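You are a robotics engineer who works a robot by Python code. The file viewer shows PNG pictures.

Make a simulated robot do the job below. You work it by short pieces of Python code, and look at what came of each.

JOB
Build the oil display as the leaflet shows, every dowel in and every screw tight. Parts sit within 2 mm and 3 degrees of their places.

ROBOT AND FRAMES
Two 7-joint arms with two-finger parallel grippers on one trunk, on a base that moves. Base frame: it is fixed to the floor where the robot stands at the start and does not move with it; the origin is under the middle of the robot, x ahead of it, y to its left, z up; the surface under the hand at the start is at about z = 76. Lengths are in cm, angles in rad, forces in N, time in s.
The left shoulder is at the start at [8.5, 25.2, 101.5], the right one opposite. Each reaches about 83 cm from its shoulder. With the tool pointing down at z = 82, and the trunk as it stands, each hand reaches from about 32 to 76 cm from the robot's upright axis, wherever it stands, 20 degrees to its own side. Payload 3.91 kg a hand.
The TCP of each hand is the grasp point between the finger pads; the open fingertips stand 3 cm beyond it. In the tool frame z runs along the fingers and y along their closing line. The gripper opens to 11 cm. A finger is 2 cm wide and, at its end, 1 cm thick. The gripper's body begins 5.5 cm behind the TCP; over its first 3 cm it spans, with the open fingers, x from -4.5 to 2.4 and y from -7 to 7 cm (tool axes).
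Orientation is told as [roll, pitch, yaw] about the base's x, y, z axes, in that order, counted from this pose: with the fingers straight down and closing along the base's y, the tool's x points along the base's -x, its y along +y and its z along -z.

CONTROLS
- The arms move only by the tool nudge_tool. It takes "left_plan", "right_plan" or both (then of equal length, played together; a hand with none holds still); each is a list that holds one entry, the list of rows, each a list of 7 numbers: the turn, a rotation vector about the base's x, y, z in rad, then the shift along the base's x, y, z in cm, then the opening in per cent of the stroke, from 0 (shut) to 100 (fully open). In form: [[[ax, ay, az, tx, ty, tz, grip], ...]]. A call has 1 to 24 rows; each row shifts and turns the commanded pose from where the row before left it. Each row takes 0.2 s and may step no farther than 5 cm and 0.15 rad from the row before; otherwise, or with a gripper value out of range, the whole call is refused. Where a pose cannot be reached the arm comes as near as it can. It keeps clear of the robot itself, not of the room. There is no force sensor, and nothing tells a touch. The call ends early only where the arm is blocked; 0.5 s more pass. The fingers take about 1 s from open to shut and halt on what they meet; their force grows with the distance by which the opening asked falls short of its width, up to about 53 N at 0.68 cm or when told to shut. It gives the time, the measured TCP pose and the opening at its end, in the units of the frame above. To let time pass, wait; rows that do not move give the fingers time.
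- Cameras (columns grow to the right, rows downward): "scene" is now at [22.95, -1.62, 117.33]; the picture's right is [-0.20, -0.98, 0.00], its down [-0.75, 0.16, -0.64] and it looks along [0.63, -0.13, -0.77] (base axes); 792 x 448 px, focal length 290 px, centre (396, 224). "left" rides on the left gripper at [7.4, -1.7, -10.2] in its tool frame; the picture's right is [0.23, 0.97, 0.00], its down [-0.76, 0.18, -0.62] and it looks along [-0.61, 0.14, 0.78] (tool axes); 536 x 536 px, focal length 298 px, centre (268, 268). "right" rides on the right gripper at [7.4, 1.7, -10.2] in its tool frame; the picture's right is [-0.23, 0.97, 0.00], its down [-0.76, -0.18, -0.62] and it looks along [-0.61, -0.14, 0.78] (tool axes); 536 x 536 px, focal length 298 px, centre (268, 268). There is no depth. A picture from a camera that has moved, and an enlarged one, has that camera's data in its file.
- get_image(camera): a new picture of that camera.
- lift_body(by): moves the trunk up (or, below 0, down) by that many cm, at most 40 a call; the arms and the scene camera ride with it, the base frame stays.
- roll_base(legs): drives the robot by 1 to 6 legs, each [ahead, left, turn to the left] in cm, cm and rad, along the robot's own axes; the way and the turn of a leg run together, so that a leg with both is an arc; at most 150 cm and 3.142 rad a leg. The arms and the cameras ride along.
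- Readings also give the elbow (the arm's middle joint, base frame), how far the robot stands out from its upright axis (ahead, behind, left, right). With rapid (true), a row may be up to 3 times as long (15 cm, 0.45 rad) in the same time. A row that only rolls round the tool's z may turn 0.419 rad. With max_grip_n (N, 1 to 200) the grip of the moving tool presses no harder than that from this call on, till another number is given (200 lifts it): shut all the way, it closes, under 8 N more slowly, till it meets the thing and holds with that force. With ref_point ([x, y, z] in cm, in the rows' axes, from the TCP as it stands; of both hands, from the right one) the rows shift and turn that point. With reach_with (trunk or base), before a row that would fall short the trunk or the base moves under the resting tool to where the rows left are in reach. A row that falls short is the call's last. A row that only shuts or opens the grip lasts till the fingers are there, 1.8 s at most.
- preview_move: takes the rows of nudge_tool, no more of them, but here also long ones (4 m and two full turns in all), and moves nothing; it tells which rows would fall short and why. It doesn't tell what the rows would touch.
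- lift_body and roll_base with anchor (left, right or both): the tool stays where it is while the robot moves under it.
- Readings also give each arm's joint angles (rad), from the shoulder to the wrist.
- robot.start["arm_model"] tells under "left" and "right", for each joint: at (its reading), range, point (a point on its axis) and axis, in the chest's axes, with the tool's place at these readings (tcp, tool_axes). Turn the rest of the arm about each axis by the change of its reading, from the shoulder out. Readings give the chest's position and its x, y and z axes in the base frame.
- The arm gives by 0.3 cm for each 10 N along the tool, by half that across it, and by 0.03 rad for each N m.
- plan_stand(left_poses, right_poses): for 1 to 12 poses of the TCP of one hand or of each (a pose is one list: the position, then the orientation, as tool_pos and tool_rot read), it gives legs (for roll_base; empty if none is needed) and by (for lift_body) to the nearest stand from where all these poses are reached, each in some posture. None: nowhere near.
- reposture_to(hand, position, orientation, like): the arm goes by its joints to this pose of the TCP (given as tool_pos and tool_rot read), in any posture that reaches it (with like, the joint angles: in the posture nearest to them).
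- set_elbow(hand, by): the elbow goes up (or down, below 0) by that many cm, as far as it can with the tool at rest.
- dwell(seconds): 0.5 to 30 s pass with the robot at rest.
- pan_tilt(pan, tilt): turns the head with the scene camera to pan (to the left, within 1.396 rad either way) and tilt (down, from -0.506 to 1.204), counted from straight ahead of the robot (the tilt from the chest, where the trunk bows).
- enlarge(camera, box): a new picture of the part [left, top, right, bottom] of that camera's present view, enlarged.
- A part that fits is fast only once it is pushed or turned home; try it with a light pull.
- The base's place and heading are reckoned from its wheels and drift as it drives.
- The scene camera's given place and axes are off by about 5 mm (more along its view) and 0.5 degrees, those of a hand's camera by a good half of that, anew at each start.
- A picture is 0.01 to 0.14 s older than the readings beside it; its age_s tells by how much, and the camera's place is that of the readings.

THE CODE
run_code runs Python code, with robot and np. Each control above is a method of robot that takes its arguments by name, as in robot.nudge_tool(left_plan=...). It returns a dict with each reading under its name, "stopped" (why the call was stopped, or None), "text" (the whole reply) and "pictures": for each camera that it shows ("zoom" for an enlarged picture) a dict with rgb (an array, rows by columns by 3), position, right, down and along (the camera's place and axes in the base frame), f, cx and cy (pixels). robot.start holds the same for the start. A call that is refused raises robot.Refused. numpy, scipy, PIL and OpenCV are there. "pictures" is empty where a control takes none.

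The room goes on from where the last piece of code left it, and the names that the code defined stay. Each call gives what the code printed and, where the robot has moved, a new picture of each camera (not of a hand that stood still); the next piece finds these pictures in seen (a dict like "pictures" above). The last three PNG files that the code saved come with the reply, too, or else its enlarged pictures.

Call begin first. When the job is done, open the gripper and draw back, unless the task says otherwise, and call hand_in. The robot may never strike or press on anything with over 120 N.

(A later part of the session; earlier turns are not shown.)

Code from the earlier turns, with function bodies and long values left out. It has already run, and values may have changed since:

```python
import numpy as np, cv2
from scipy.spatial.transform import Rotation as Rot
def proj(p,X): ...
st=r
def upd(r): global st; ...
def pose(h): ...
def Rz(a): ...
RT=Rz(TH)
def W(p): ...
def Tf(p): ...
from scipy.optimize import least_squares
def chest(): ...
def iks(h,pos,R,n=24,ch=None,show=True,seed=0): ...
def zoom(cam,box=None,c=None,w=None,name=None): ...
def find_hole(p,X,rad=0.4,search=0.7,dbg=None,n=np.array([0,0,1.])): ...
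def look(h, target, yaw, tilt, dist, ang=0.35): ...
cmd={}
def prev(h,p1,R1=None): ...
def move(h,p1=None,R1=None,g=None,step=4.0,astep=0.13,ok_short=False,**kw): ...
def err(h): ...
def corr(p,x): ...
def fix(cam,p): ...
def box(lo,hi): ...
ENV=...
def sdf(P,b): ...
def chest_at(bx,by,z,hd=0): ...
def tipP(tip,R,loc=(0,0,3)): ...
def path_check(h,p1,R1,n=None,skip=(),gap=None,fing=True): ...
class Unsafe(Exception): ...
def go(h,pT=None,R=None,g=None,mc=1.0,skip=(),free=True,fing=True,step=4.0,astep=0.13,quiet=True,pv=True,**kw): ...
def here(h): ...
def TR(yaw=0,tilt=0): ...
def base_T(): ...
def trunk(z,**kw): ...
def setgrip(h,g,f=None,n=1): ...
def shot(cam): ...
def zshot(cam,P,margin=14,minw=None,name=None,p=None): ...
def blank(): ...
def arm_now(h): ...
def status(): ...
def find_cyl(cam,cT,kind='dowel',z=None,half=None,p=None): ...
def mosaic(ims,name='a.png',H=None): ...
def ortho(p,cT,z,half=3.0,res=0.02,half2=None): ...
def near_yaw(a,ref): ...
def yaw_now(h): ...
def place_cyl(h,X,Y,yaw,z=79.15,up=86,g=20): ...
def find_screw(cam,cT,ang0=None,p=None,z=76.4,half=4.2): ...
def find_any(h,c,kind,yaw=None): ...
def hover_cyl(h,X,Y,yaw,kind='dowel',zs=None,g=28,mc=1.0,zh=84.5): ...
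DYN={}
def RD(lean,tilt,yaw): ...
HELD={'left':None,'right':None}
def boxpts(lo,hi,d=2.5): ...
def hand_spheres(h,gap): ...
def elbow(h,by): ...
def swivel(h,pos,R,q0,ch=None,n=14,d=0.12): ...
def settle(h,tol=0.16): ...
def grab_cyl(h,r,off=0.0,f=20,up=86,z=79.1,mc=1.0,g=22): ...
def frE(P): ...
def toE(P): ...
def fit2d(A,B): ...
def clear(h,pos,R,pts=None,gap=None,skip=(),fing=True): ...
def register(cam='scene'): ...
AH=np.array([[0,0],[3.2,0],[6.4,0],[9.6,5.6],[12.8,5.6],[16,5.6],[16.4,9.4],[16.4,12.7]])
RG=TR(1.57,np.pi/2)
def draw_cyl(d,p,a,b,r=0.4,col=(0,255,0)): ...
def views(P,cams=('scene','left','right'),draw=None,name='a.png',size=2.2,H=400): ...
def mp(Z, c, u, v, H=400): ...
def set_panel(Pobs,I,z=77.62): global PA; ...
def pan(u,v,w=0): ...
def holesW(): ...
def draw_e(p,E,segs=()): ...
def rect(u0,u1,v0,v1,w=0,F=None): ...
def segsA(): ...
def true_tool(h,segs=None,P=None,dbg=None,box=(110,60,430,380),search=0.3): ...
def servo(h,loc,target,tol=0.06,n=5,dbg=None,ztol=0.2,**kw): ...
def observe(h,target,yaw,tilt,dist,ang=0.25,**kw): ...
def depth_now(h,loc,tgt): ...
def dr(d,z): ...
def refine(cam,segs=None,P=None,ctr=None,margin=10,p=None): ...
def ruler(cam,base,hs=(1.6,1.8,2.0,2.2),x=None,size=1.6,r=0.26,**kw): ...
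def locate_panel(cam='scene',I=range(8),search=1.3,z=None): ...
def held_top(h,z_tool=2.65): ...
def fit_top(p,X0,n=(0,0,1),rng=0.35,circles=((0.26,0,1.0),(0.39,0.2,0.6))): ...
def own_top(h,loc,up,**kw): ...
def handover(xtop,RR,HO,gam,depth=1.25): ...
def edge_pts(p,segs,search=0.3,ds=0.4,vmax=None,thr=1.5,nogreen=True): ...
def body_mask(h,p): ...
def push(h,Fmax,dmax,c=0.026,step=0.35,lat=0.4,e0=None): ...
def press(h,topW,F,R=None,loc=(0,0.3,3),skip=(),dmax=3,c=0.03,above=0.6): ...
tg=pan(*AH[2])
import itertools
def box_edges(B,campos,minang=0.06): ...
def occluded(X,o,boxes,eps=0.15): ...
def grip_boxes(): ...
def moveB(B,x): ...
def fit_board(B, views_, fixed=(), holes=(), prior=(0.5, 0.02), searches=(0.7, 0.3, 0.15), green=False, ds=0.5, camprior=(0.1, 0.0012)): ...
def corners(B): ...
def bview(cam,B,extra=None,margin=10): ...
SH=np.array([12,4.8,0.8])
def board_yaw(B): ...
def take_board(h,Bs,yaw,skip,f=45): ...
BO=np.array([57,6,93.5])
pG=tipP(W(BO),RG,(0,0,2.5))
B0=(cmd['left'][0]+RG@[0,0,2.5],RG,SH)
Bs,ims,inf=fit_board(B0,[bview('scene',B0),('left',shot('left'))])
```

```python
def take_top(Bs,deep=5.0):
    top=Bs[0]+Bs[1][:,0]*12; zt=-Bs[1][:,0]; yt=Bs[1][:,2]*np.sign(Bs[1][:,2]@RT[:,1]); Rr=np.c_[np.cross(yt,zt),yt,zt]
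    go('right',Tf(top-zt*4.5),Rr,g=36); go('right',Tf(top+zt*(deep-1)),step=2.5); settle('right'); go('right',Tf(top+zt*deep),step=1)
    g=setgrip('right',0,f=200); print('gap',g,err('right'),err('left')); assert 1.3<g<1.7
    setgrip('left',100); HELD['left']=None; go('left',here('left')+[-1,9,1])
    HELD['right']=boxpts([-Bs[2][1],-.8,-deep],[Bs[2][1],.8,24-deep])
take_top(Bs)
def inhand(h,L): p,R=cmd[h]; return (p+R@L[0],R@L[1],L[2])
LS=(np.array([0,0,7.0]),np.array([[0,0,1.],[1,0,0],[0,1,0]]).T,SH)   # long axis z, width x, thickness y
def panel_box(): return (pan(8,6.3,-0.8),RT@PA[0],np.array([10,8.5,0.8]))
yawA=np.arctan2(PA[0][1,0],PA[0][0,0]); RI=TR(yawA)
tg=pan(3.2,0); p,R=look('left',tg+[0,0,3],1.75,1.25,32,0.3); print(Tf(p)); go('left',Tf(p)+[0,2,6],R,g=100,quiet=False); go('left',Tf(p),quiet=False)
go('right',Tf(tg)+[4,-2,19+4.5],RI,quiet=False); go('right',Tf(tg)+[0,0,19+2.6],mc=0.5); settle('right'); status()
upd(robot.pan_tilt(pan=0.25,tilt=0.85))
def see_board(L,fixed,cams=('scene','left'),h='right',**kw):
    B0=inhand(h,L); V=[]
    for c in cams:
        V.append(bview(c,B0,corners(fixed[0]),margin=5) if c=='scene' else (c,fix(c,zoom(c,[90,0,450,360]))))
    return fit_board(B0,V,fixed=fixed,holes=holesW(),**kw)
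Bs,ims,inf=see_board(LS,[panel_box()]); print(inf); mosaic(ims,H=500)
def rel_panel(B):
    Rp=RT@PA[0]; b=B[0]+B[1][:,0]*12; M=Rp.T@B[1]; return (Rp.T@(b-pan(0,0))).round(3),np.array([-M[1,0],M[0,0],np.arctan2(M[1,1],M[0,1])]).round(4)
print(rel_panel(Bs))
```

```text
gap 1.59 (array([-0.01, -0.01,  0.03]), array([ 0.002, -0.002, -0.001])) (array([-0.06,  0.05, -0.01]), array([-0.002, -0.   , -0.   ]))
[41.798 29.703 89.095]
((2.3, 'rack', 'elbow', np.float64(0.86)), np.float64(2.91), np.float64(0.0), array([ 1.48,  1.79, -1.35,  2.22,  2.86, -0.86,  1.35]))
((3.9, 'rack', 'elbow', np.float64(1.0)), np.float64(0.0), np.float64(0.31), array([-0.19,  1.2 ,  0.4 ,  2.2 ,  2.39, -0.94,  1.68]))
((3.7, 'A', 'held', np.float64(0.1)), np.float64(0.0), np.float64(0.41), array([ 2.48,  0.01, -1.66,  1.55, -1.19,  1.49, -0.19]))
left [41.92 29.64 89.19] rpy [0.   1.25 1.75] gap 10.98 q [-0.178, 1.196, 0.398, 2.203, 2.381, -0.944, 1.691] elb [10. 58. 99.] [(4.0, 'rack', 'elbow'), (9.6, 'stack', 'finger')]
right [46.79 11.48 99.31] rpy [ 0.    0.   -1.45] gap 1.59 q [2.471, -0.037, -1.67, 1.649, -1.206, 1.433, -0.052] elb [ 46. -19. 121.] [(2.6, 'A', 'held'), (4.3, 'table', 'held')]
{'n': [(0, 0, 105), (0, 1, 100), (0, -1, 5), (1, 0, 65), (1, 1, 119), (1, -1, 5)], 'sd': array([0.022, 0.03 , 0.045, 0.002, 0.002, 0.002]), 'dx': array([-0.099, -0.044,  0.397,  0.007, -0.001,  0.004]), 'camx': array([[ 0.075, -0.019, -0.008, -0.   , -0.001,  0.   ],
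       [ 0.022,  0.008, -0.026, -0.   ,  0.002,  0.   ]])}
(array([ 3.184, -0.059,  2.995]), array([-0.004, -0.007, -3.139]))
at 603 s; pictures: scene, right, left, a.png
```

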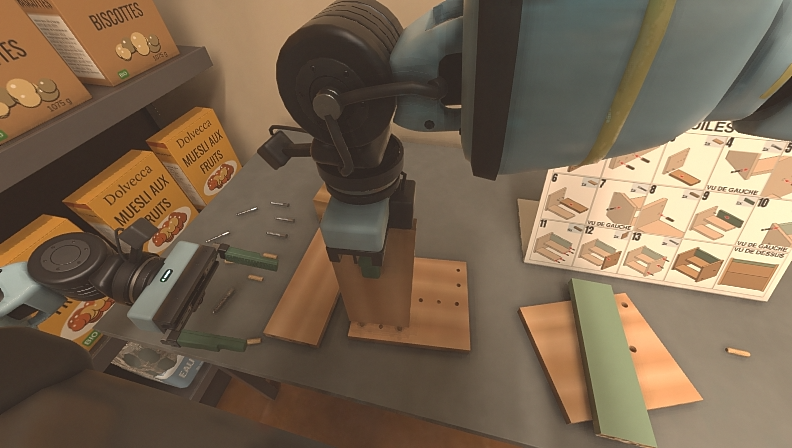

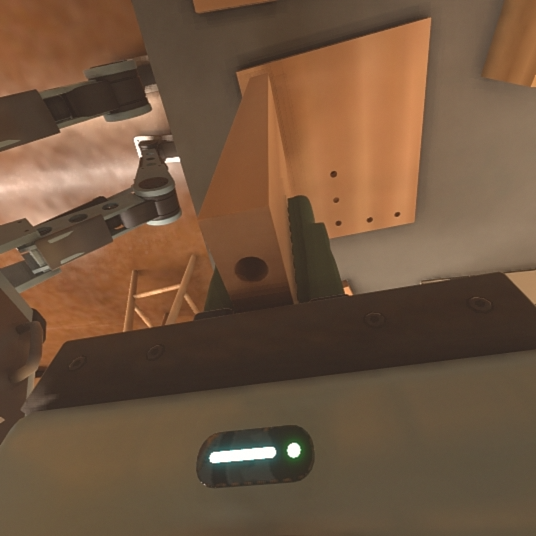

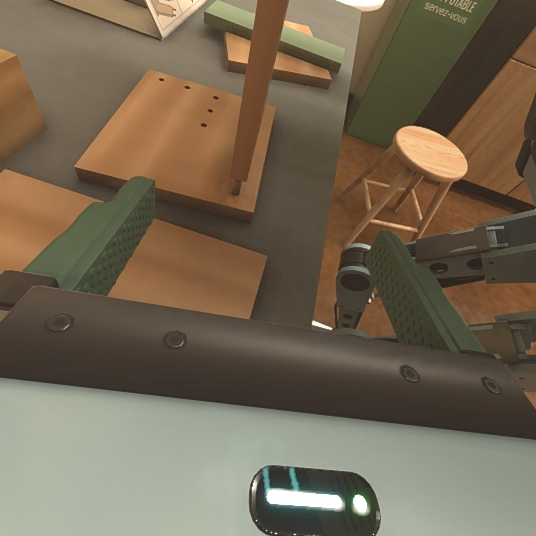

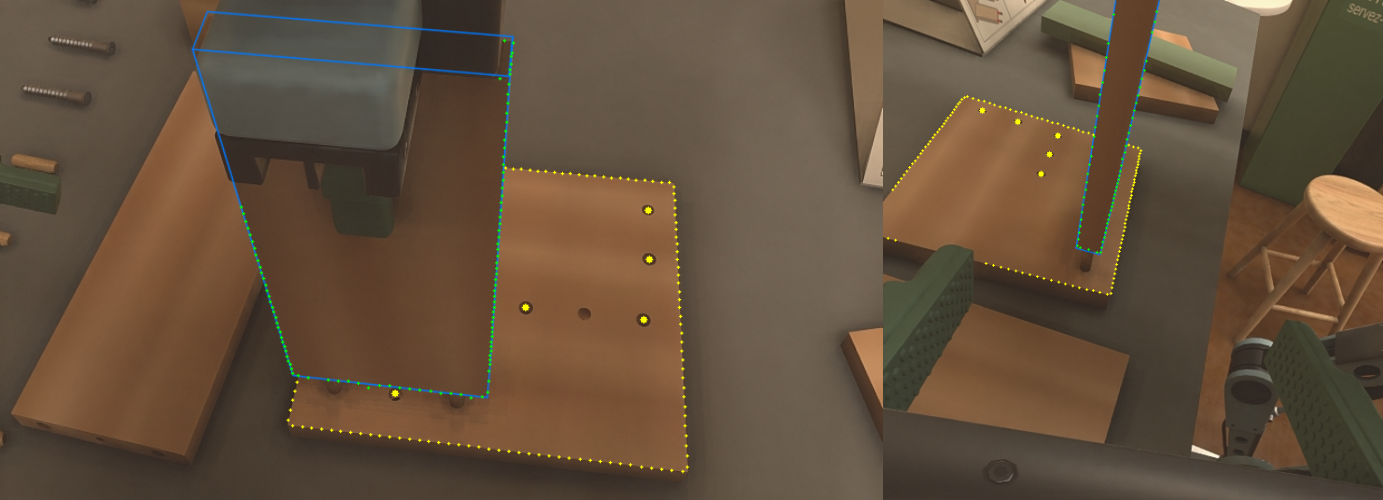

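```python
def align_board(L,fixed,uv,w,yaw=0.0,n=4,tol=0.06,h='right',**kw):
    for k in range(n):
        Bs,ims,inf=see_board(L,fixed,h=h,**kw); Rp=RT@PA[0]; b=Bs[0]+Bs[1][:,0]*12
        wd=Rp@Rz(yaw)[:,0]; wd=wd*np.sign(wd@Bs[1][:,1]); Rt=np.c_[[0,0,-1.],wd,np.cross([0,0,-1.],wd)]
        dR=Rt@Bs[1].T; rv=Rot.from_matrix(dR).as_rotvec(); e=pan(uv[0],uv[1],w)-b
        print(' align',(Rp.T@e).round(3),(Rp.T@rv).round(4),inf['sd'][:3])
        p,R=cmd[h]; L=(R.T@(Bs[0]-p),R.T@Bs[1],L[2])
        if np.linalg.norm(e[:2])<tol and abs(e[2])<0.2 and np.abs(rv).max()<0.008 or k==n-1: break
        if np.linalg.norm(e[:2])>1.2 or np.abs(rv).max()>0.08: raise Unsafe('large')
        if np.abs(rv).max()<0.005: dR=np.eye(3)
        if abs(e[2])<0.15: e[2]=0
        move(h,b+e+dR@(p-b),dR@R,step=1)
    return L,Bs,ims
LS,Bs,ims=align_board(LS,[panel_box()],(3.2,0),2.25)
pe=push('right',30,2.4,c=0.03,step=0.4)
Bs,ims,inf=see_board(LS,[panel_box()],searches=(1.0,0.4,0.15)); print(rel_panel(Bs)); mosaic([zshot('left',pan(0,0,1.5),minw=70)['rgb'],ims[1]],H=450)
```

```text
align [ 0.011  0.059 -0.758] [-0.004 -0.008 -0.002] [0.022 0.037 0.046]
 align [-0.058 -0.024  0.114] [ 0.003  0.001 -0.   ] [0.024 0.047 0.051]
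 align [0.047 0.096 0.123] [ 0.004  0.002 -0.002] [0.024 0.043 0.056]
 align [ 0.062 -0.065 -0.008] [ 0.006  0.002 -0.002] [0.025 0.04  0.039]
push (N,d,dx,dy,chest) [(2, -0.06, 0.02, -0.0, 110.55), (0, 0.39, 0.0, -0.12, 110.55), (3, 0.7, -0.19, -0.01, 110.55), (11, 0.86, 0.05, -0.06, 110.56), (25, 0.85, -0.06, 0.01, 110.53), (29, 0.9, -0.07, 0.0, 110.53)]
(array([3.125, 0.036, 1.264]), array([ 0.004,  0.003, -3.14 ]))
at 608 s; pictures: scene, right, a.png
```

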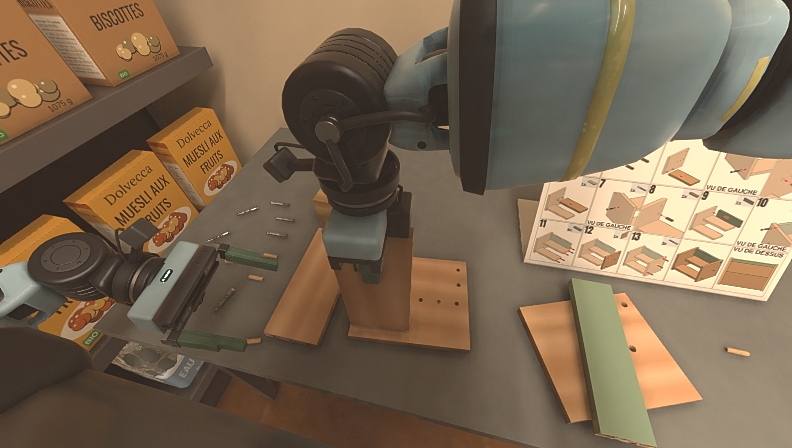

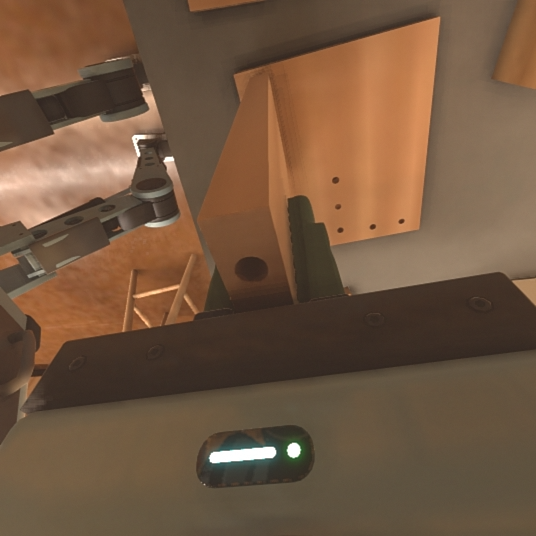

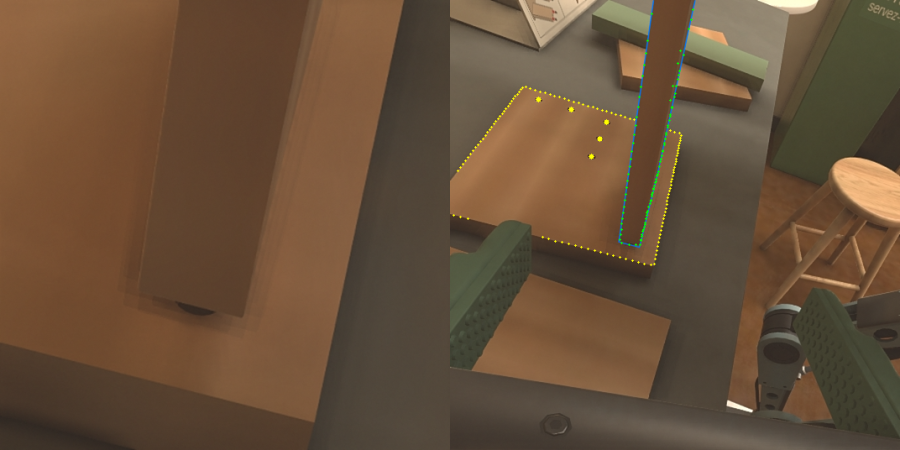

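```python
def push(h,Fmax,dmax,c=0.026,step=0.35,lat=0.4,e0=None,xy=None):
    p0=cmd[h][0].copy(); e0=0.5*W(err(h)[0]) if e0 is None else np.array(e0,float); m0=p0+e0; log=[]
    if xy is not None: m0[:2]=xy[:2]; p0[:2]=xy[:2]; m0[2]=pose(h)[0][2]
    for k in range(24):
        m=pose(h)[0]; F=(m[2]-cmd[h][0][2]-e0[2])/c; d=m0[2]-m[2]; log.append((int(F),round(float(d),2),*Tf(m-m0)[:2].round(2).tolist()))
        if F>=Fmax-3 or d>=dmax-0.03: break
        dl=(m0-m)*lat; dl[2]=0
        if np.linalg.norm(dl)<0.05 or F<8: dl*=0
        move(h,cmd[h][0]+dl-[0,0,min(step,(Fmax-F)*c+0.03,dmax-d+0.05)],step=0.25)
    print('push (N,d,dx,dy)',log); return np.r_[p0[:2],m[2]-e0[2]]
pe=push('right',70,1.8,c=0.03,step=0.35,e0=[0,0,0],xy=pe); print(err('right'))
def seat_view(Bn,fixed,**kw):
    V=[bview('scene',Bn,corners(fixed[0]),margin=5),('left',fix('left',zoom('left',[90,0,450,360])))]
    return fit_board(Bn,V,fixed=fixed,holes=holesW(),**kw)
Bn=(Bs[0]-[0,0,pose('right')[0][2]*0+1.0],Bs[1],SH); Bs,ims,inf=seat_view(Bn,[panel_box()]); print(rel_panel(Bs)); mosaic([zshot('left',pan(0,0,1.5),minw=70)['rgb'],zshot('scene',[pan(-2,0,0),pan(9,0,1)],margin=5)['rgb']],H=400)
```

```text
push (N,d,dx,dy) [(31, 0.0, -0.05, -0.0), (39, 0.11, -0.06, -0.07), (47, 0.2, -0.02, -0.11), (54, 0.35, -0.14, -0.08), (60, 0.53, -0.03, -0.09), (66, 0.65, -0.11, -0.04), (70, 0.66, -0.1, -0.06)]
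(array([-0.16, -0.09,  2.12]), array([-0.   , -0.002,  0.003]))
(array([3.108, 0.021, 0.755]), array([ 0.004,  0.003, -3.14 ]))
at 611 s; pictures: scene, right, a.png
```

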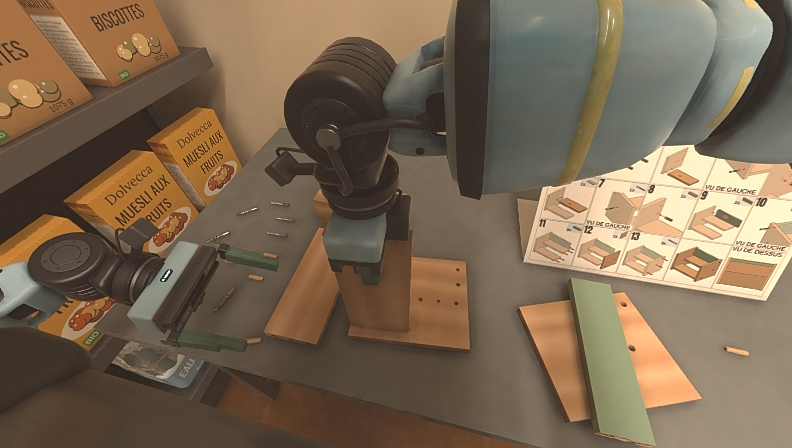

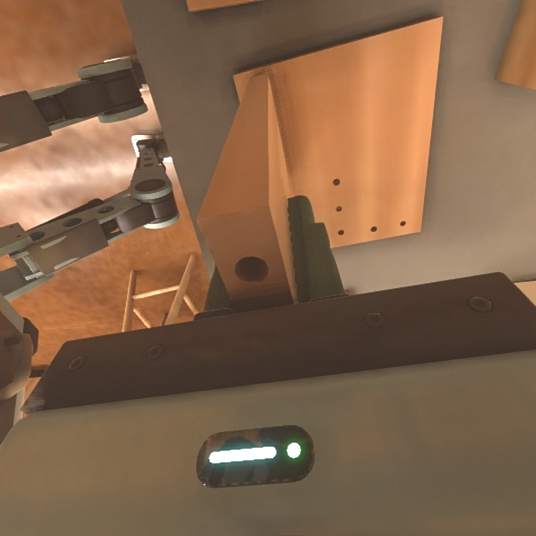

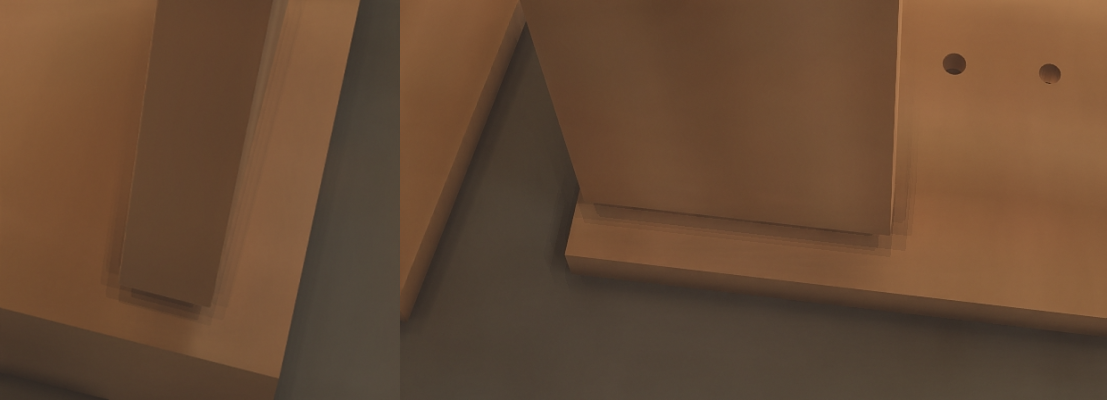

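```python
def gap_now(Bg):
    Bs,ims,inf=seat_view(Bg,[panel_box()],searches=(0.5,0.25,0.15)); print('  seat',rel_panel(Bs),'F',round(err('right')[0][2]/0.03)); return Bs
pe=push('right',88,1.8,c=0.03,step=0.3,e0=[0,0,0],xy=pe); Bs=gap_now((Bs[0]-[0,0,0.25],Bs[1],SH))
p0,R0_=cmd['right']; piv=pan(3.2,0,0); uax=RT@PA[0][:,0]
for s in(0.35,-0.35,0.35,-0.35,0):
    move('right',p0+uax*s,step=0.35); print(s,err('right'))
Bs=gap_now(Bs); blank()
```

```text
push (N,d,dx,dy) [(70, 0.0, -0.1, -0.06), (77, 0.1, -0.15, -0.07), (76, 0.44, -0.04, 0.13), (76, 0.71, 0.02, -0.02), (90, 0.6, 0.05, -0.05)]
  seat (array([3.114, 0.025, 0.299]), array([ 0.004,  0.002, -3.141])) F 91
0.35 (array([-0.14,  0.21,  2.69]), array([ 0.016, -0.002,  0.003]))
-0.35 (array([-0.21, -0.25,  2.6 ]), array([ 0.011, -0.001,  0.004]))
0.35 (array([-0.24,  0.26,  2.54]), array([ 0.016, -0.   ,  0.005]))
-0.35 (array([-0.07, -0.29,  2.49]), array([0.009, 0.   , 0.002]))
0 (array([-0.11,  0.01,  2.48]), array([0.011, 0.   , 0.002]))
  seat (array([3.121, 0.024, 0.2  ]), array([ 0.002,  0.001, -3.141])) F 83
at 618 s; pictures: scene, right, a.png
```

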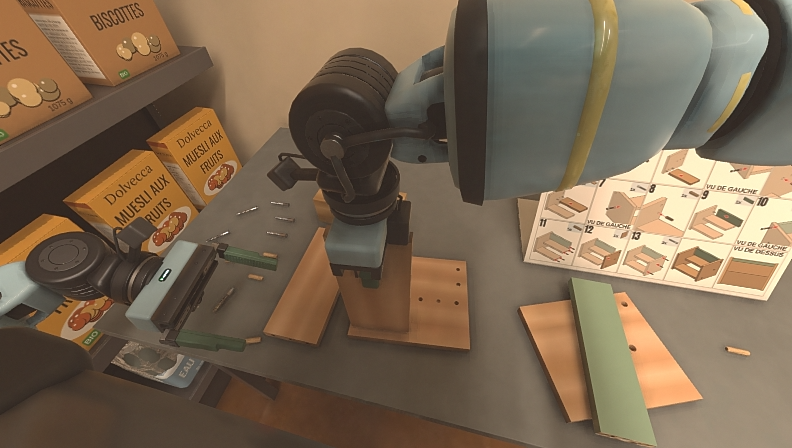

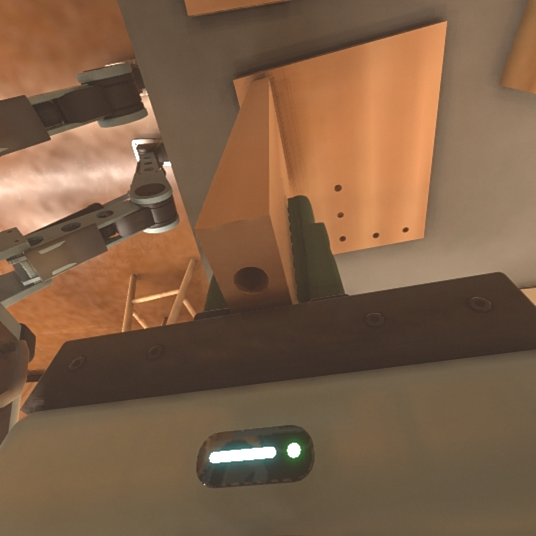

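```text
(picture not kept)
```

```python
pe=push('right',98,1.8,c=0.03,step=0.2,e0=[0,0,0],xy=pe); upd(robot.dwell(seconds=1)); Bs=gap_now((Bs[0]-[0,0,0.1],Bs[1],SH))
move('right',np.r_[pe[:2],pose('right')[0][2]-0.1],step=0.6); print(err('right')); Bs=gap_now(Bs)
mosaic([zshot('left',pan(0,0,1.0),minw=60)['rgb'],zshot('scene',[pan(-2,0,0),pan(9,0,1)],margin=5)['rgb']],H=400)
```

```text
!! stopped in row 1 (right hand): the arm was blocked; the commanded pose is now the measured one
STOPPED stopped in row 1 (right hand): the arm was blocked; the commanded pose is now the measured one
Traceback (most recent call last):
  File "code110", line 2, in <module>
    pe=push('right',98,1.8,c=0.03,step=0.2,e0=[0,0,0],xy=pe); upd(robot.dwell(seconds=1)); Bs=gap_now((Bs[0]-[0,0,0.1],Bs[1],SH))
  File "code108", line 10, in push
    move(h,cmd[h][0]+dl-[0,0,min(step,(Fmax-F)*c+0.03,dmax-d+0.05)],step=0.25)
    ~~~~^^^^^^^^^^^^^^^^^^^^^^^^^^^^^^^^^^^^^^^^^^^^^^^^^^^^^^^^^^^^^^^^^^^^^^
  File "code26", line 27, in move
    return play(h,rows,(np.array(p1,float),R1),ok_short,**kw)
  File "code26", line 18, in play
    raise Short(r['text'])
Short: time: 619.6
left_tool_pos: [48.11, 17.49, 89.26]
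left_tool_rot: [-0.004, 1.248, 1.474]
left_finger_gap: 10.98
left_joint angles: [-0.182, 1.194, 0.41, 2.206, 2.381, -0.948, 1.698]
left_elbow: [25.03, 53.47, 99.04]
right_tool_pos: [48.65, -1.15, 96.27]
right_tool_rot: [0.001, 0.007, -1.717]
right_finger_gap: 1.61
right_joint angles: [2.435, -0.054, -1.717, 1.642, -1.243, 1.384, -0.052]
right_elbow: [39.62, -30.25, 120.01]
right joints allow a turn about the tool's z of: [3.316, -2.967]
trunk travel left (down, up): [-35.8, 15.6]
robot x, y, heading: [8.12, -0.11, -0.273]
stands out: [46.5, 30.5, 64.2, 31.0]
chest position: [13.35, -1.97, 110.51]
chest axes: [[0.8327, -0.2317, -0.503], [0.2682, 0.9634, 0.0002], [0.4845, -0.1351, 0.8643]]
head pan, tilt: [0.25, 0.85]
stopped in row 1 (right hand): the arm was blocked; the commanded pose is now the measured one
at 620 s; pictures: scene
```

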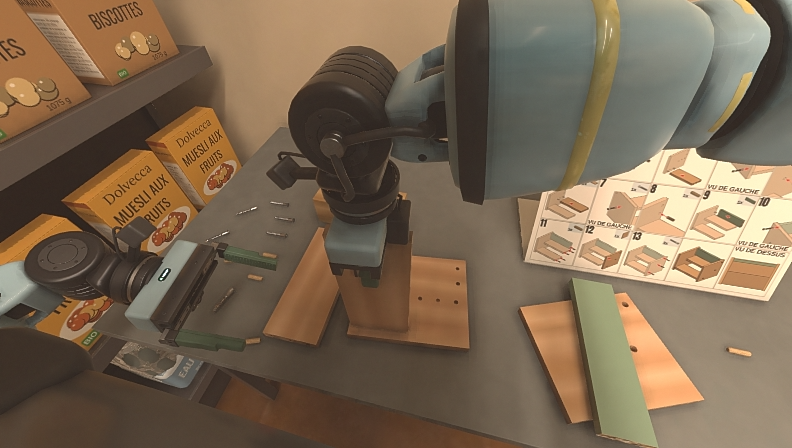

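```python
Bs=gap_now((Bs[0]-[0,0,0.1],Bs[1],SH))
mosaic([zshot('left',pan(0,0,1.0),minw=60)['rgb'],zshot('scene',[pan(-2,0,0),pan(9,0,1)],margin=5)['rgb']],H=400)
```

```text
seat (array([ 3.142,  0.296, -0.94 ]), array([ 0.002,  0.001, -3.075])) F 0
at 620 s; pictures: a.png
```

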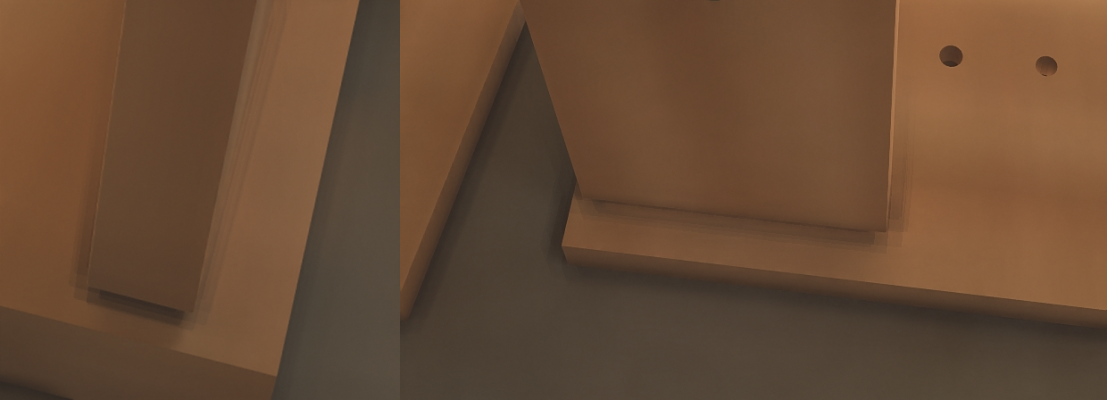

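```python
setgrip('right',40); HELD['right']=None; go('right',here('right')+[0,0,10.5],step=3)
def shelf_box(uv,gap=0.0,yaw=0,hs=SH):
    Rp=RT@PA[0]; wd=Rp@Rz(yaw)[:,0]; return (pan(uv[0],uv[1],12+gap),np.c_[[0,0,-1.],wd,np.cross([0,0,-1.],wd)],hs)
def tbox(B): return (Tf(B[0]),RT.T@B[1],B[2])
DYN['s1']=tbox(shelf_box((3.2,0)))
go('right',[48,-16,108],TR(-0.8)); locate_panel(I=range(3,8))
Bs,ims,inf=seat_view(shelf_box((3.2,0),0.25),[panel_box()],searches=(0.3,0.2,0.15),prior=(0.15,0.005)); print(rel_panel(Bs),inf['sd']); mosaic(ims,H=500)
```

```text
holes [3, 4, 5, 6, 7]
panel -1.4484 [46.63 15.01 77.72] 0.006
(array([3.123, 0.036, 0.087]), array([ 0.003, -0.002,  0.   ])) [0.02  0.032 0.054 0.002 0.001 0.001]
at 623 s; pictures: scene, right, a.png
```

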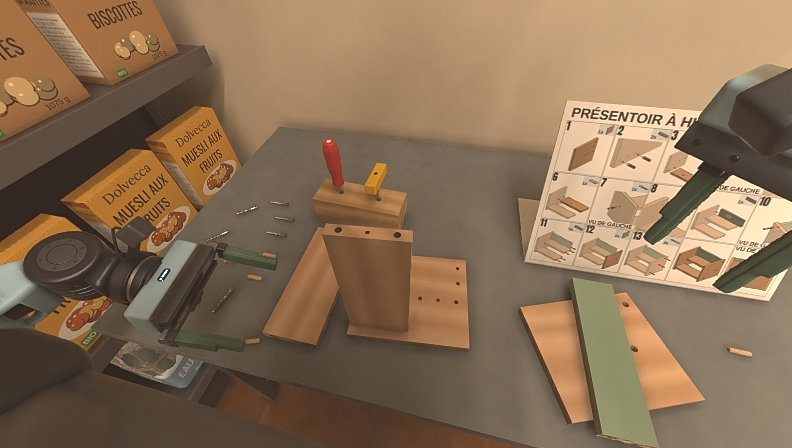

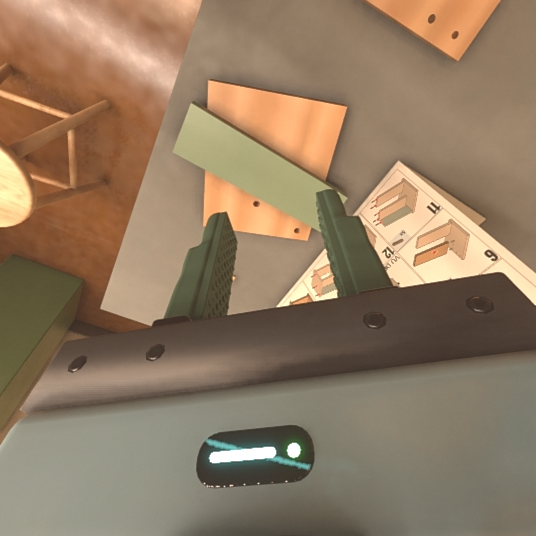

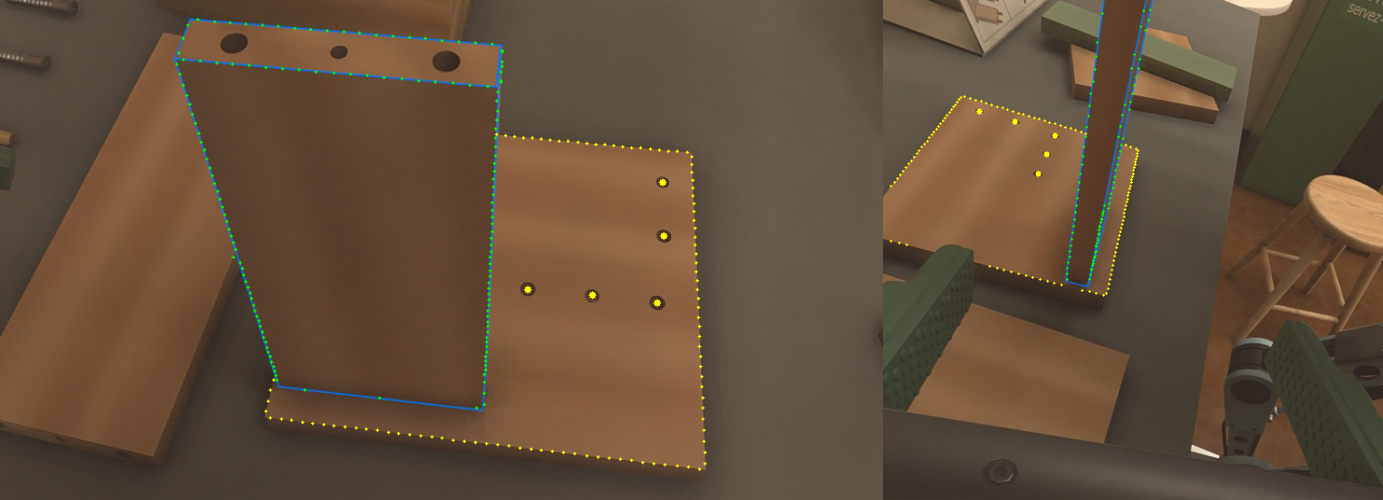

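```python
yawA=np.arctan2(PA[0][1,0],PA[0][0,0]); RV=TR(yawA,np.pi/2); pV=pan(5.0,0,10)
def roll(R,a): return R@Rz(a)
for ch in(chest(),chest_at(8,2,117)):
  for p,R in((pV,RV),(W([54,10,90.1]),roll(RV,np.pi))):
    print(Tf(p)); 
    for q,m,pts in iks('right',p,R,n=14,ch=ch,show=False): print('  ',q.round(2),round(m,2),Tf(pts[3]).round(0),clear('right',p,R,pts,gap=3,skip=('s1',))[:2])
print(path_check('right',pan(22,0,14),TR(yawA,1.2)),prev('right',pan(22,0,14),TR(yawA,1.2)))
```

```text
[47.244 10.048 87.72 ]
   [ 1.49  0.53 -1.52  1.86 -0.32  0.37 -1.84] 0.65 [ 40. -38.  92.] [(3.3, 'rail', 'fore'), (4.2, 'B', 'fore')]
   [ 1.24  0.48 -1.2   1.86 -0.92  0.51 -1.37] 0.65 [ 36. -37.  87.] [(1.1, 'rail', 'fore'), (2.6, 'B', 'elbow')]
   [ 0.87  0.23 -0.71  1.86 -1.44  0.94 -1.1 ] 0.63 [ 28. -29.  79.] [(-2.1, 'rail', 'fore'), (-0.4, 'B', 'fore')]
   [ 0.82  0.18 -0.65  1.86  1.65 -1.01  2.05] 0.58 [ 27. -28.  78.] [(-1.9, 'rail', 'fore'), (-0.6, 'B', 'fore')]
   [ 1.95  0.44 -2.08  1.86 -2.21 -0.52  0.28] 0.49 [ 46. -35. 103.] [(5.0, 'B', 'wrist'), (5.5, 'A', 'body')]
[54.  10.  90.1]
   [ 1.89  0.44 -1.87  1.66  0.46  0.54  0.8 ] 0.69 [ 46. -35. 102.] [(1.5, 'A', 'cam'), (3.2, 'table', 'cam')]
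   [ 1.05  0.2  -0.69  1.66  1.82 -0.98 -1.14] 0.6 [ 34. -28.  82.] [(-1.6, 'rail', 'fore'), (-0.9, 'table', 'elbow')]
   [ 1.99  0.41 -2.02  1.66 -2.45 -0.6  -2.51] 0.41 [ 46. -34. 105.] [(1.5, 'A', 'cam'), (3.2, 'table', 'cam')]
[47.244 10.048 87.72 ]
   [ 1.22  0.47 -1.43  1.64 -0.4   0.54 -1.91] 0.87 [ 36. -36.  95.] [(4.4, 'rail', 'fore'), (4.9, 'B', 'fore')]
   [ 1.01  0.42 -1.15  1.64 -0.83  0.66 -1.61] 0.82 [ 32. -34.  91.] [(2.9, 'rail', 'fore'), (3.9, 'B', 'fore')]
   [ 0.71  0.19 -0.68  1.64 -1.34  1.01 -1.37] 0.59 [ 25. -28.  85.] [(1.7, 'rail', 'fore'), (2.1, 'B', 'fore')]
   [ 0.68  0.15 -0.63  1.64  1.74 -1.06  1.79] 0.55 [ 24. -27.  85.] [(1.8, 'rail', 'fore'), (2.0, 'B', 'fore')]
   [ 1.73  0.36 -2.15  1.64 -2.3  -0.66  0.31] 0.42 [ 44. -33. 106.] [(5.0, 'B', 'wrist'), (5.5, 'A', 'body')]
[54.  10.  90.1]
   [ 1.63  0.38 -1.86  1.44  0.34  0.67  0.8 ] 0.71 [ 43. -33. 104.] [(1.5, 'A', 'cam'), (3.2, 'table', 'cam')]
   [ 0.88  0.13 -0.64  1.44  1.85 -1.08 -1.38] 0.53 [ 31. -26.  88.] [(1.5, 'A', 'cam'), (3.1, 'rail', 'fore')]
   [ 1.77  0.33 -2.08  1.44 -2.48 -0.74 -2.54] 0.38 [ 45. -31. 108.] [(1.5, 'A', 'cam'), (3.2, 'table', 'cam')]
((10.7, 's1', 'finger', np.float64(1.0)), np.float64(0.0), np.float64(0.44), array([ 1.68,  0.99, -1.41,  2.07, -0.81,  0.68, -1.19])) every row is in reach
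at 623 s; pictures: scene
```

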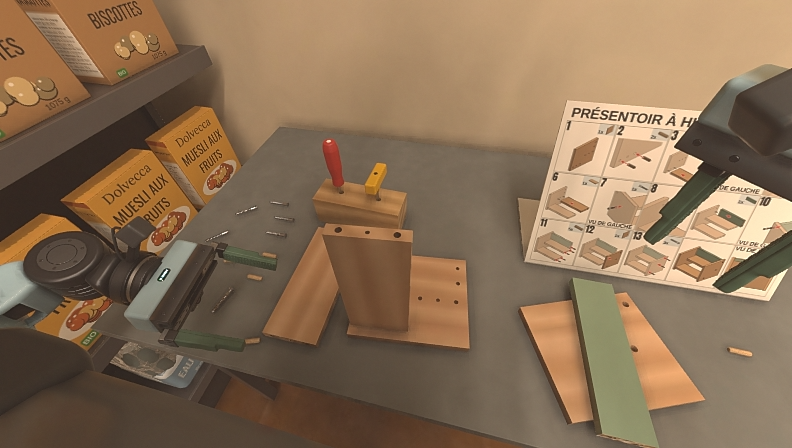

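```python
go('left',[52,36,96],TR(1.57,0.5),g=28,quiet=False); go('left',[54,40,96],TR(1.2,0),quiet=False)
go('right',Tf(pan(24,0,16)),TR(yawA,1.2),g=40); trunk(117); upd(robot.pan_tilt(pan=0.1,tilt=0.85)); locate_panel(I=range(3,8))
yawA=np.arctan2(PA[0][1,0],PA[0][0,0]); RV=TR(yawA,np.pi/2)
go('right',Tf(pan(14,0,10.5)),RV,quiet=False); status()
Bs,ims,inf=fit_board(shelf_box((3.2,0),0.1),[bview('scene',shelf_box((3.2,0))),('right',shot('right'))],fixed=[panel_box()],holes=holesW(),prior=(0.1,0.003),searches=(0.4,0.15)); print(rel_panel(Bs),inf['camx'].round(2)); mosaic(ims,H=400)
```

```text
((2.3, 'rack', 'elbow', np.float64(0.5)), np.float64(0.0), np.float64(0.57), array([-0.12,  1.88,  0.59,  1.94,  2.23, -1.18,  1.98]))
((5.4, 'rack', 'elbow', np.float64(0.2)), np.float64(0.0), np.float64(0.45), array([-0.07,  2.12,  0.51,  1.94,  1.94, -1.27,  1.8 ]))
chest 116.78
holes [3, 4, 5, 6, 7]
panel -1.4486 [46.65 14.97 77.72] 0.006
((2.4, 'rail', 'fore', np.float64(1.0)), np.float64(0.0), np.float64(0.81), array([ 0.86,  0.54, -0.87,  1.71, -0.92,  0.89, -1.54]))
left [ 53.98  40.1  102.42] rpy [-0.  -0.   1.2] gap 3.08 q [-0.164, 2.225, 0.412, 1.88, 2.023, -1.171, 1.744] elb [ 28.  53. 132.] [(10.1, 'rack', 'elbow'), (17.6, 'red', 'finger')]
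right [48.44  0.95 88.24] rpy [-2.97  1.57  1.86] gap 4.4 q [0.853, 0.531, -0.855, 1.7, -0.925, 0.904, -1.539] elb [ 28. -38.  90.] [(2.2, 'rail', 'fore'), (3.2, 's1', 'finger')]
(array([3.086, 0.075, 0.125]), array([ 0.012, -0.01 ,  0.   ])) [[ 0.76 -0.64 -0.12 -0.01 -0.01  0.  ]
 [ 0.09 -0.24  0.07 -0.   -0.    0.01]]
at 633 s; pictures: scene, right, left, a.png
```

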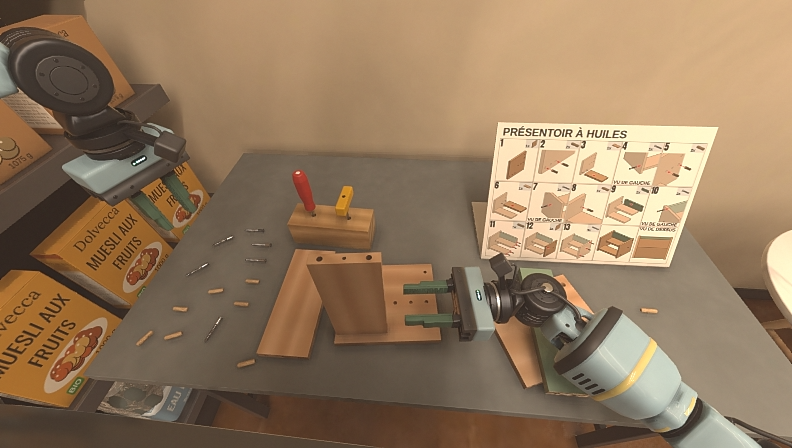

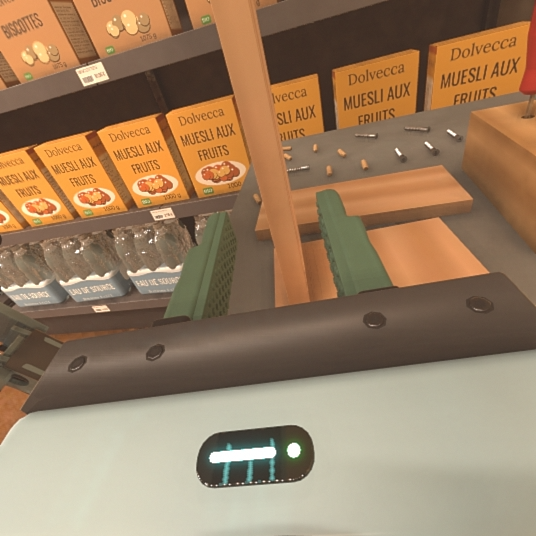

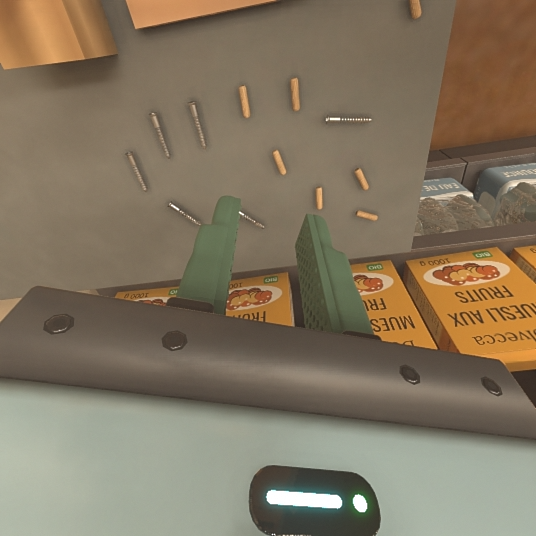

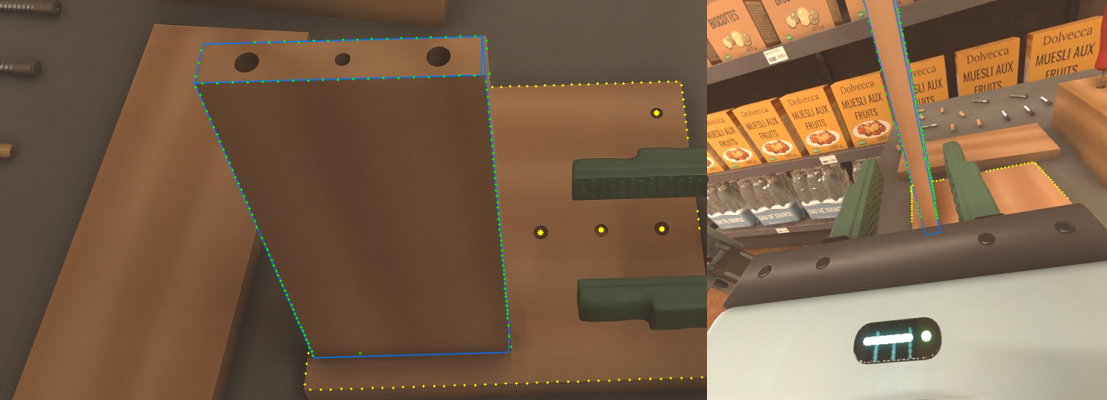

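```python
_ls=least_squares
def robust_fit(f,x0,nprior,kind='cauchy'):
    x=np.array(x0,float); w=None
    for it in range(5):
        r=f(x); w=1/np.sqrt(1+r**2) if (kind=='cauchy' and it>0) else (1+r**2)**-0.25; w[-nprior:]=1
        s=_ls(lambda y:f(y)*w,x); x=s.x
    return s
def least_squares(f,x0,loss=None,**kw):
    return _ls(f,x0,**kw) if loss is None else robust_fit(f,x0,len(x0),loss)
go('right',Tf(pan(8,0,10)),skip=('s1',),step=2); settle('right'); go('right',Tf(pan(5,0,10)),skip=('s1',),step=1.5)
print(setgrip('right',0,f=200),err('right'))
tp,tR=cmd['right']; GP=(tR.T@(pan(0,0,0)-tp),tR.T@RT@PA[0])     # panel frame in the tool's frame
def asm_pts(parts):
    P=[boxpts([-2,-2.2,-1.6],[18,14.8,0])]
    if parts>=1:P.append(boxpts([-1.6,-.8,0],[8,.8,24]))
    if parts>=2:P.append(boxpts([8,4.8,0],[17.6,6.4,24]))
    if parts>=3:P.append(boxpts([15.6,7.8,0],[17.2,14.4,24]))
    return np.concatenate(P)
HELD['right']=GP[0]+asm_pts(1)@GP[1].T; DYN.clear()
move('right',cmd['right'][0]+[0,0,2.5],step=0.6); print(err('right'),st['right_finger_gap'])
```

```text
1.57 (array([-0.02,  0.14, -0.04]), array([-0.   , -0.   , -0.002]))
(array([0.04, 0.07, 0.07]), array([-0.007, -0.001,  0.001])) 1.57
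at 637 s; pictures: scene, right
```

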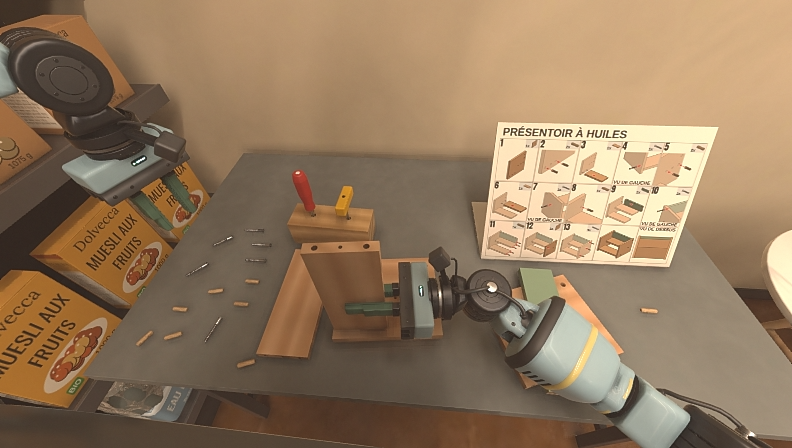

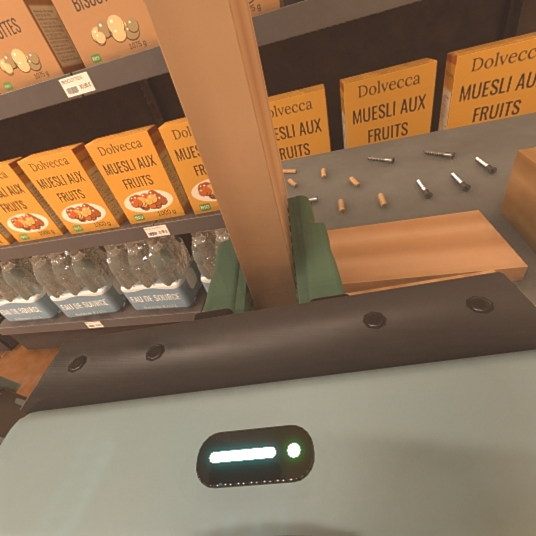

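```python
DYN['chest']=box([-10,-22,85],[27,26,122]); DYN['head']=box([0,-12,120],[35,16,150])
def rollto(h,pT,ang,R0_,n=None,**kw): go(h,pT,R0_@Rz(ang),astep=0.07,step=1.5,free=False,quiet=False,skip=('chest','head')+kw.pop('skip',()),**kw)
def held_clear(h):
    p,R=cmd[h]; P=Tf(p+HELD[h]@R.T); return {k:round(float(sdf(P,DYN[k]).min()),1) for k in('chest','head')}
go('right',[48,8,100],step=2,free=False,skip=('chest','head'))
rollto('right',[52,8,101],0.6,RV); rollto('right',[55,8,101],1.3,RV); print(held_clear('right')); rollto('right',[56,8,101],2.05,RV); print(held_clear('right'),err('right'))
tp,tR=pose('right'); J=lambda u,v,w:tp+tR@(GP[0]+GP[1]@[u,v,w])
print(((shot('scene')['position']-J(3,0,0))@(tR@GP[1])).round(1))
z=zshot('scene',[J(-2,0.8,0),J(9,0.8,0)],margin=15,name='a.png')
```

```text
((6.7, 'key', 'held', np.float64(0.25)), np.float64(0.0), np.float64(0.74), array([ 1.24,  0.46, -1.04,  1.77, -0.93,  0.67, -0.6 ]))
((6.2, 'table', 'held', np.float64(0.4)), np.float64(0.0), np.float64(0.86), array([ 1.36,  0.46, -1.15,  1.65, -0.72,  0.67, -0.06]))
{'chest': 15.5, 'head': 21.4}
((4.0, 'key', 'held', np.float64(1.0)), np.float64(0.0), np.float64(0.88), array([ 1.47,  0.48, -1.29,  1.61, -0.5 ,  0.64,  0.54]))
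{'chest': 11.2, 'head': 16.0} (array([-0.  ,  0.21, -0.02]), array([-0.001, -0.001,  0.004]))
[  3.7 -14.5 -31.7]
at 646 s; pictures: scene, right, a.png
```

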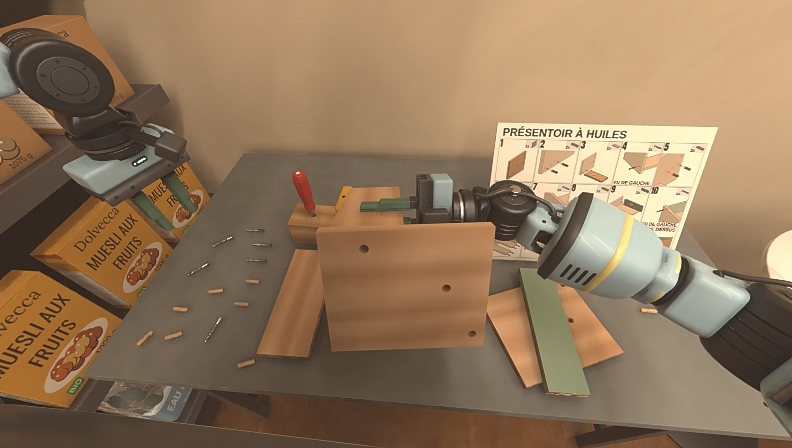

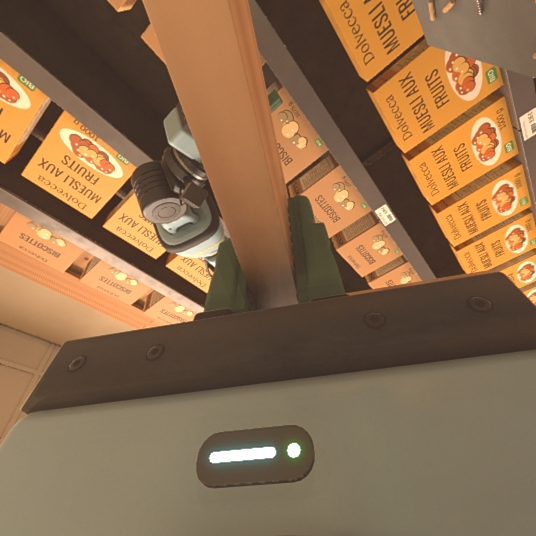

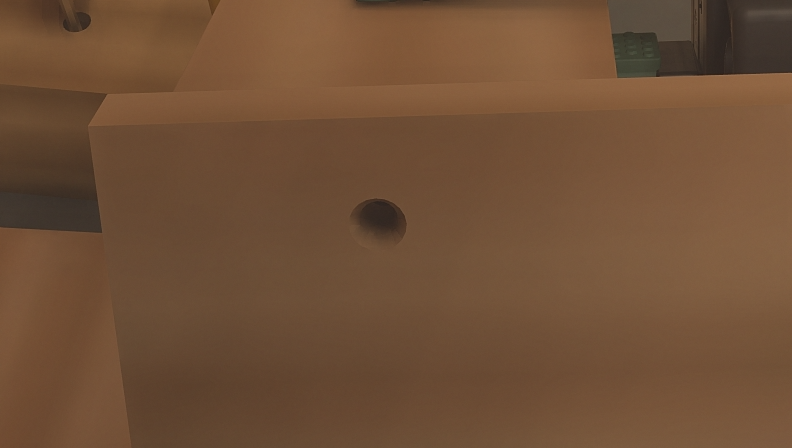

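```python
rollto('right',[55,8,100],2.6,RV); rollto('right',[54,8,98],np.pi,RV)
go('right',[54,8,91.2],step=2,skip=('chest','head','held')); pe=push('right',7,2,c=0.015,step=0.25); status()
def set_top_panel():
    tp,tR=pose('right'); global PF; PF=(tp+tR@GP[0],tR@GP[1])
def pf(u,v,w=0): return PF[0]+PF[1]@np.array([u,v,w],float)
set_top_panel(); print(Tf(pf(3.2,0,-1.6)),Tf(pf(3.2,0,24.1)),Tf(PF[1].T).round(3))
upd(robot.pan_tilt(pan=0.15,tilt=0.65))
BT=(pf(8,6.3,-0.8),PF[1],np.array([10,8.5,0.8])); BT,ims,inf=fit_board(BT,[bview('scene',BT),('left',shot('left'))],prior=(0.2,0.01)); print(inf); mosaic(ims,H=400)
```

```text
((3.1, 'key', 'held', np.float64(0.25)), np.float64(0.0), np.float64(0.88), array([ 1.54,  0.51, -1.43,  1.64, -0.31,  0.58,  0.92]))
((8.0, 'key', 'held', np.float64(0.25)), np.float64(0.0), np.float64(0.87), array([ 1.57,  0.52, -1.54,  1.64, -0.14,  0.56,  1.29]))
push (N,d,dx,dy) [(1, -0.03, 0.03, 0.0), (9, -0.03, 0.02, -0.0)]
left [ 54.    40.11 102.4 ] rpy [-0.  -0.   1.2] gap 3.08 q [-0.168, 2.225, 0.412, 1.88, 2.023, -1.169, 1.744] elb [ 28.  53. 132.] [(1.6, 'chest', 'upper'), (10.1, 'rack', 'elbow')]
right [54.08  8.01 91.28] rpy [ 1.16 -1.57  0.53] gap 1.57 q [1.442, 0.464, -1.534, 1.501, -0.161, 0.642, 1.173] elb [ 40. -36. 100.] [(-1.8, 'chest', 'upper'), (1.3, 'table', 'held')]
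[ 53.916   9.762 102.865] [53.832  9.709 77.165] [[ 0.116 -0.993  0.002]
 [-0.993 -0.116  0.003]
 [-0.003 -0.002 -1.   ]]
{'n': [(0, 0, 189)], 'sd': array([0.095, 0.097, 0.092, 0.002, 0.002, 0.001]), 'dx': array([-0.174, -0.09 ,  0.145,  0.002, -0.004,  0.001]), 'camx': array([[-0.015,  0.001,  0.059,  0.   , -0.   ,  0.   ],
       [ 0.   ,  0.   ,  0.   ,  0.   ,  0.   ,  0.   ]])}
at 653 s; pictures: scene, right, a.png
```

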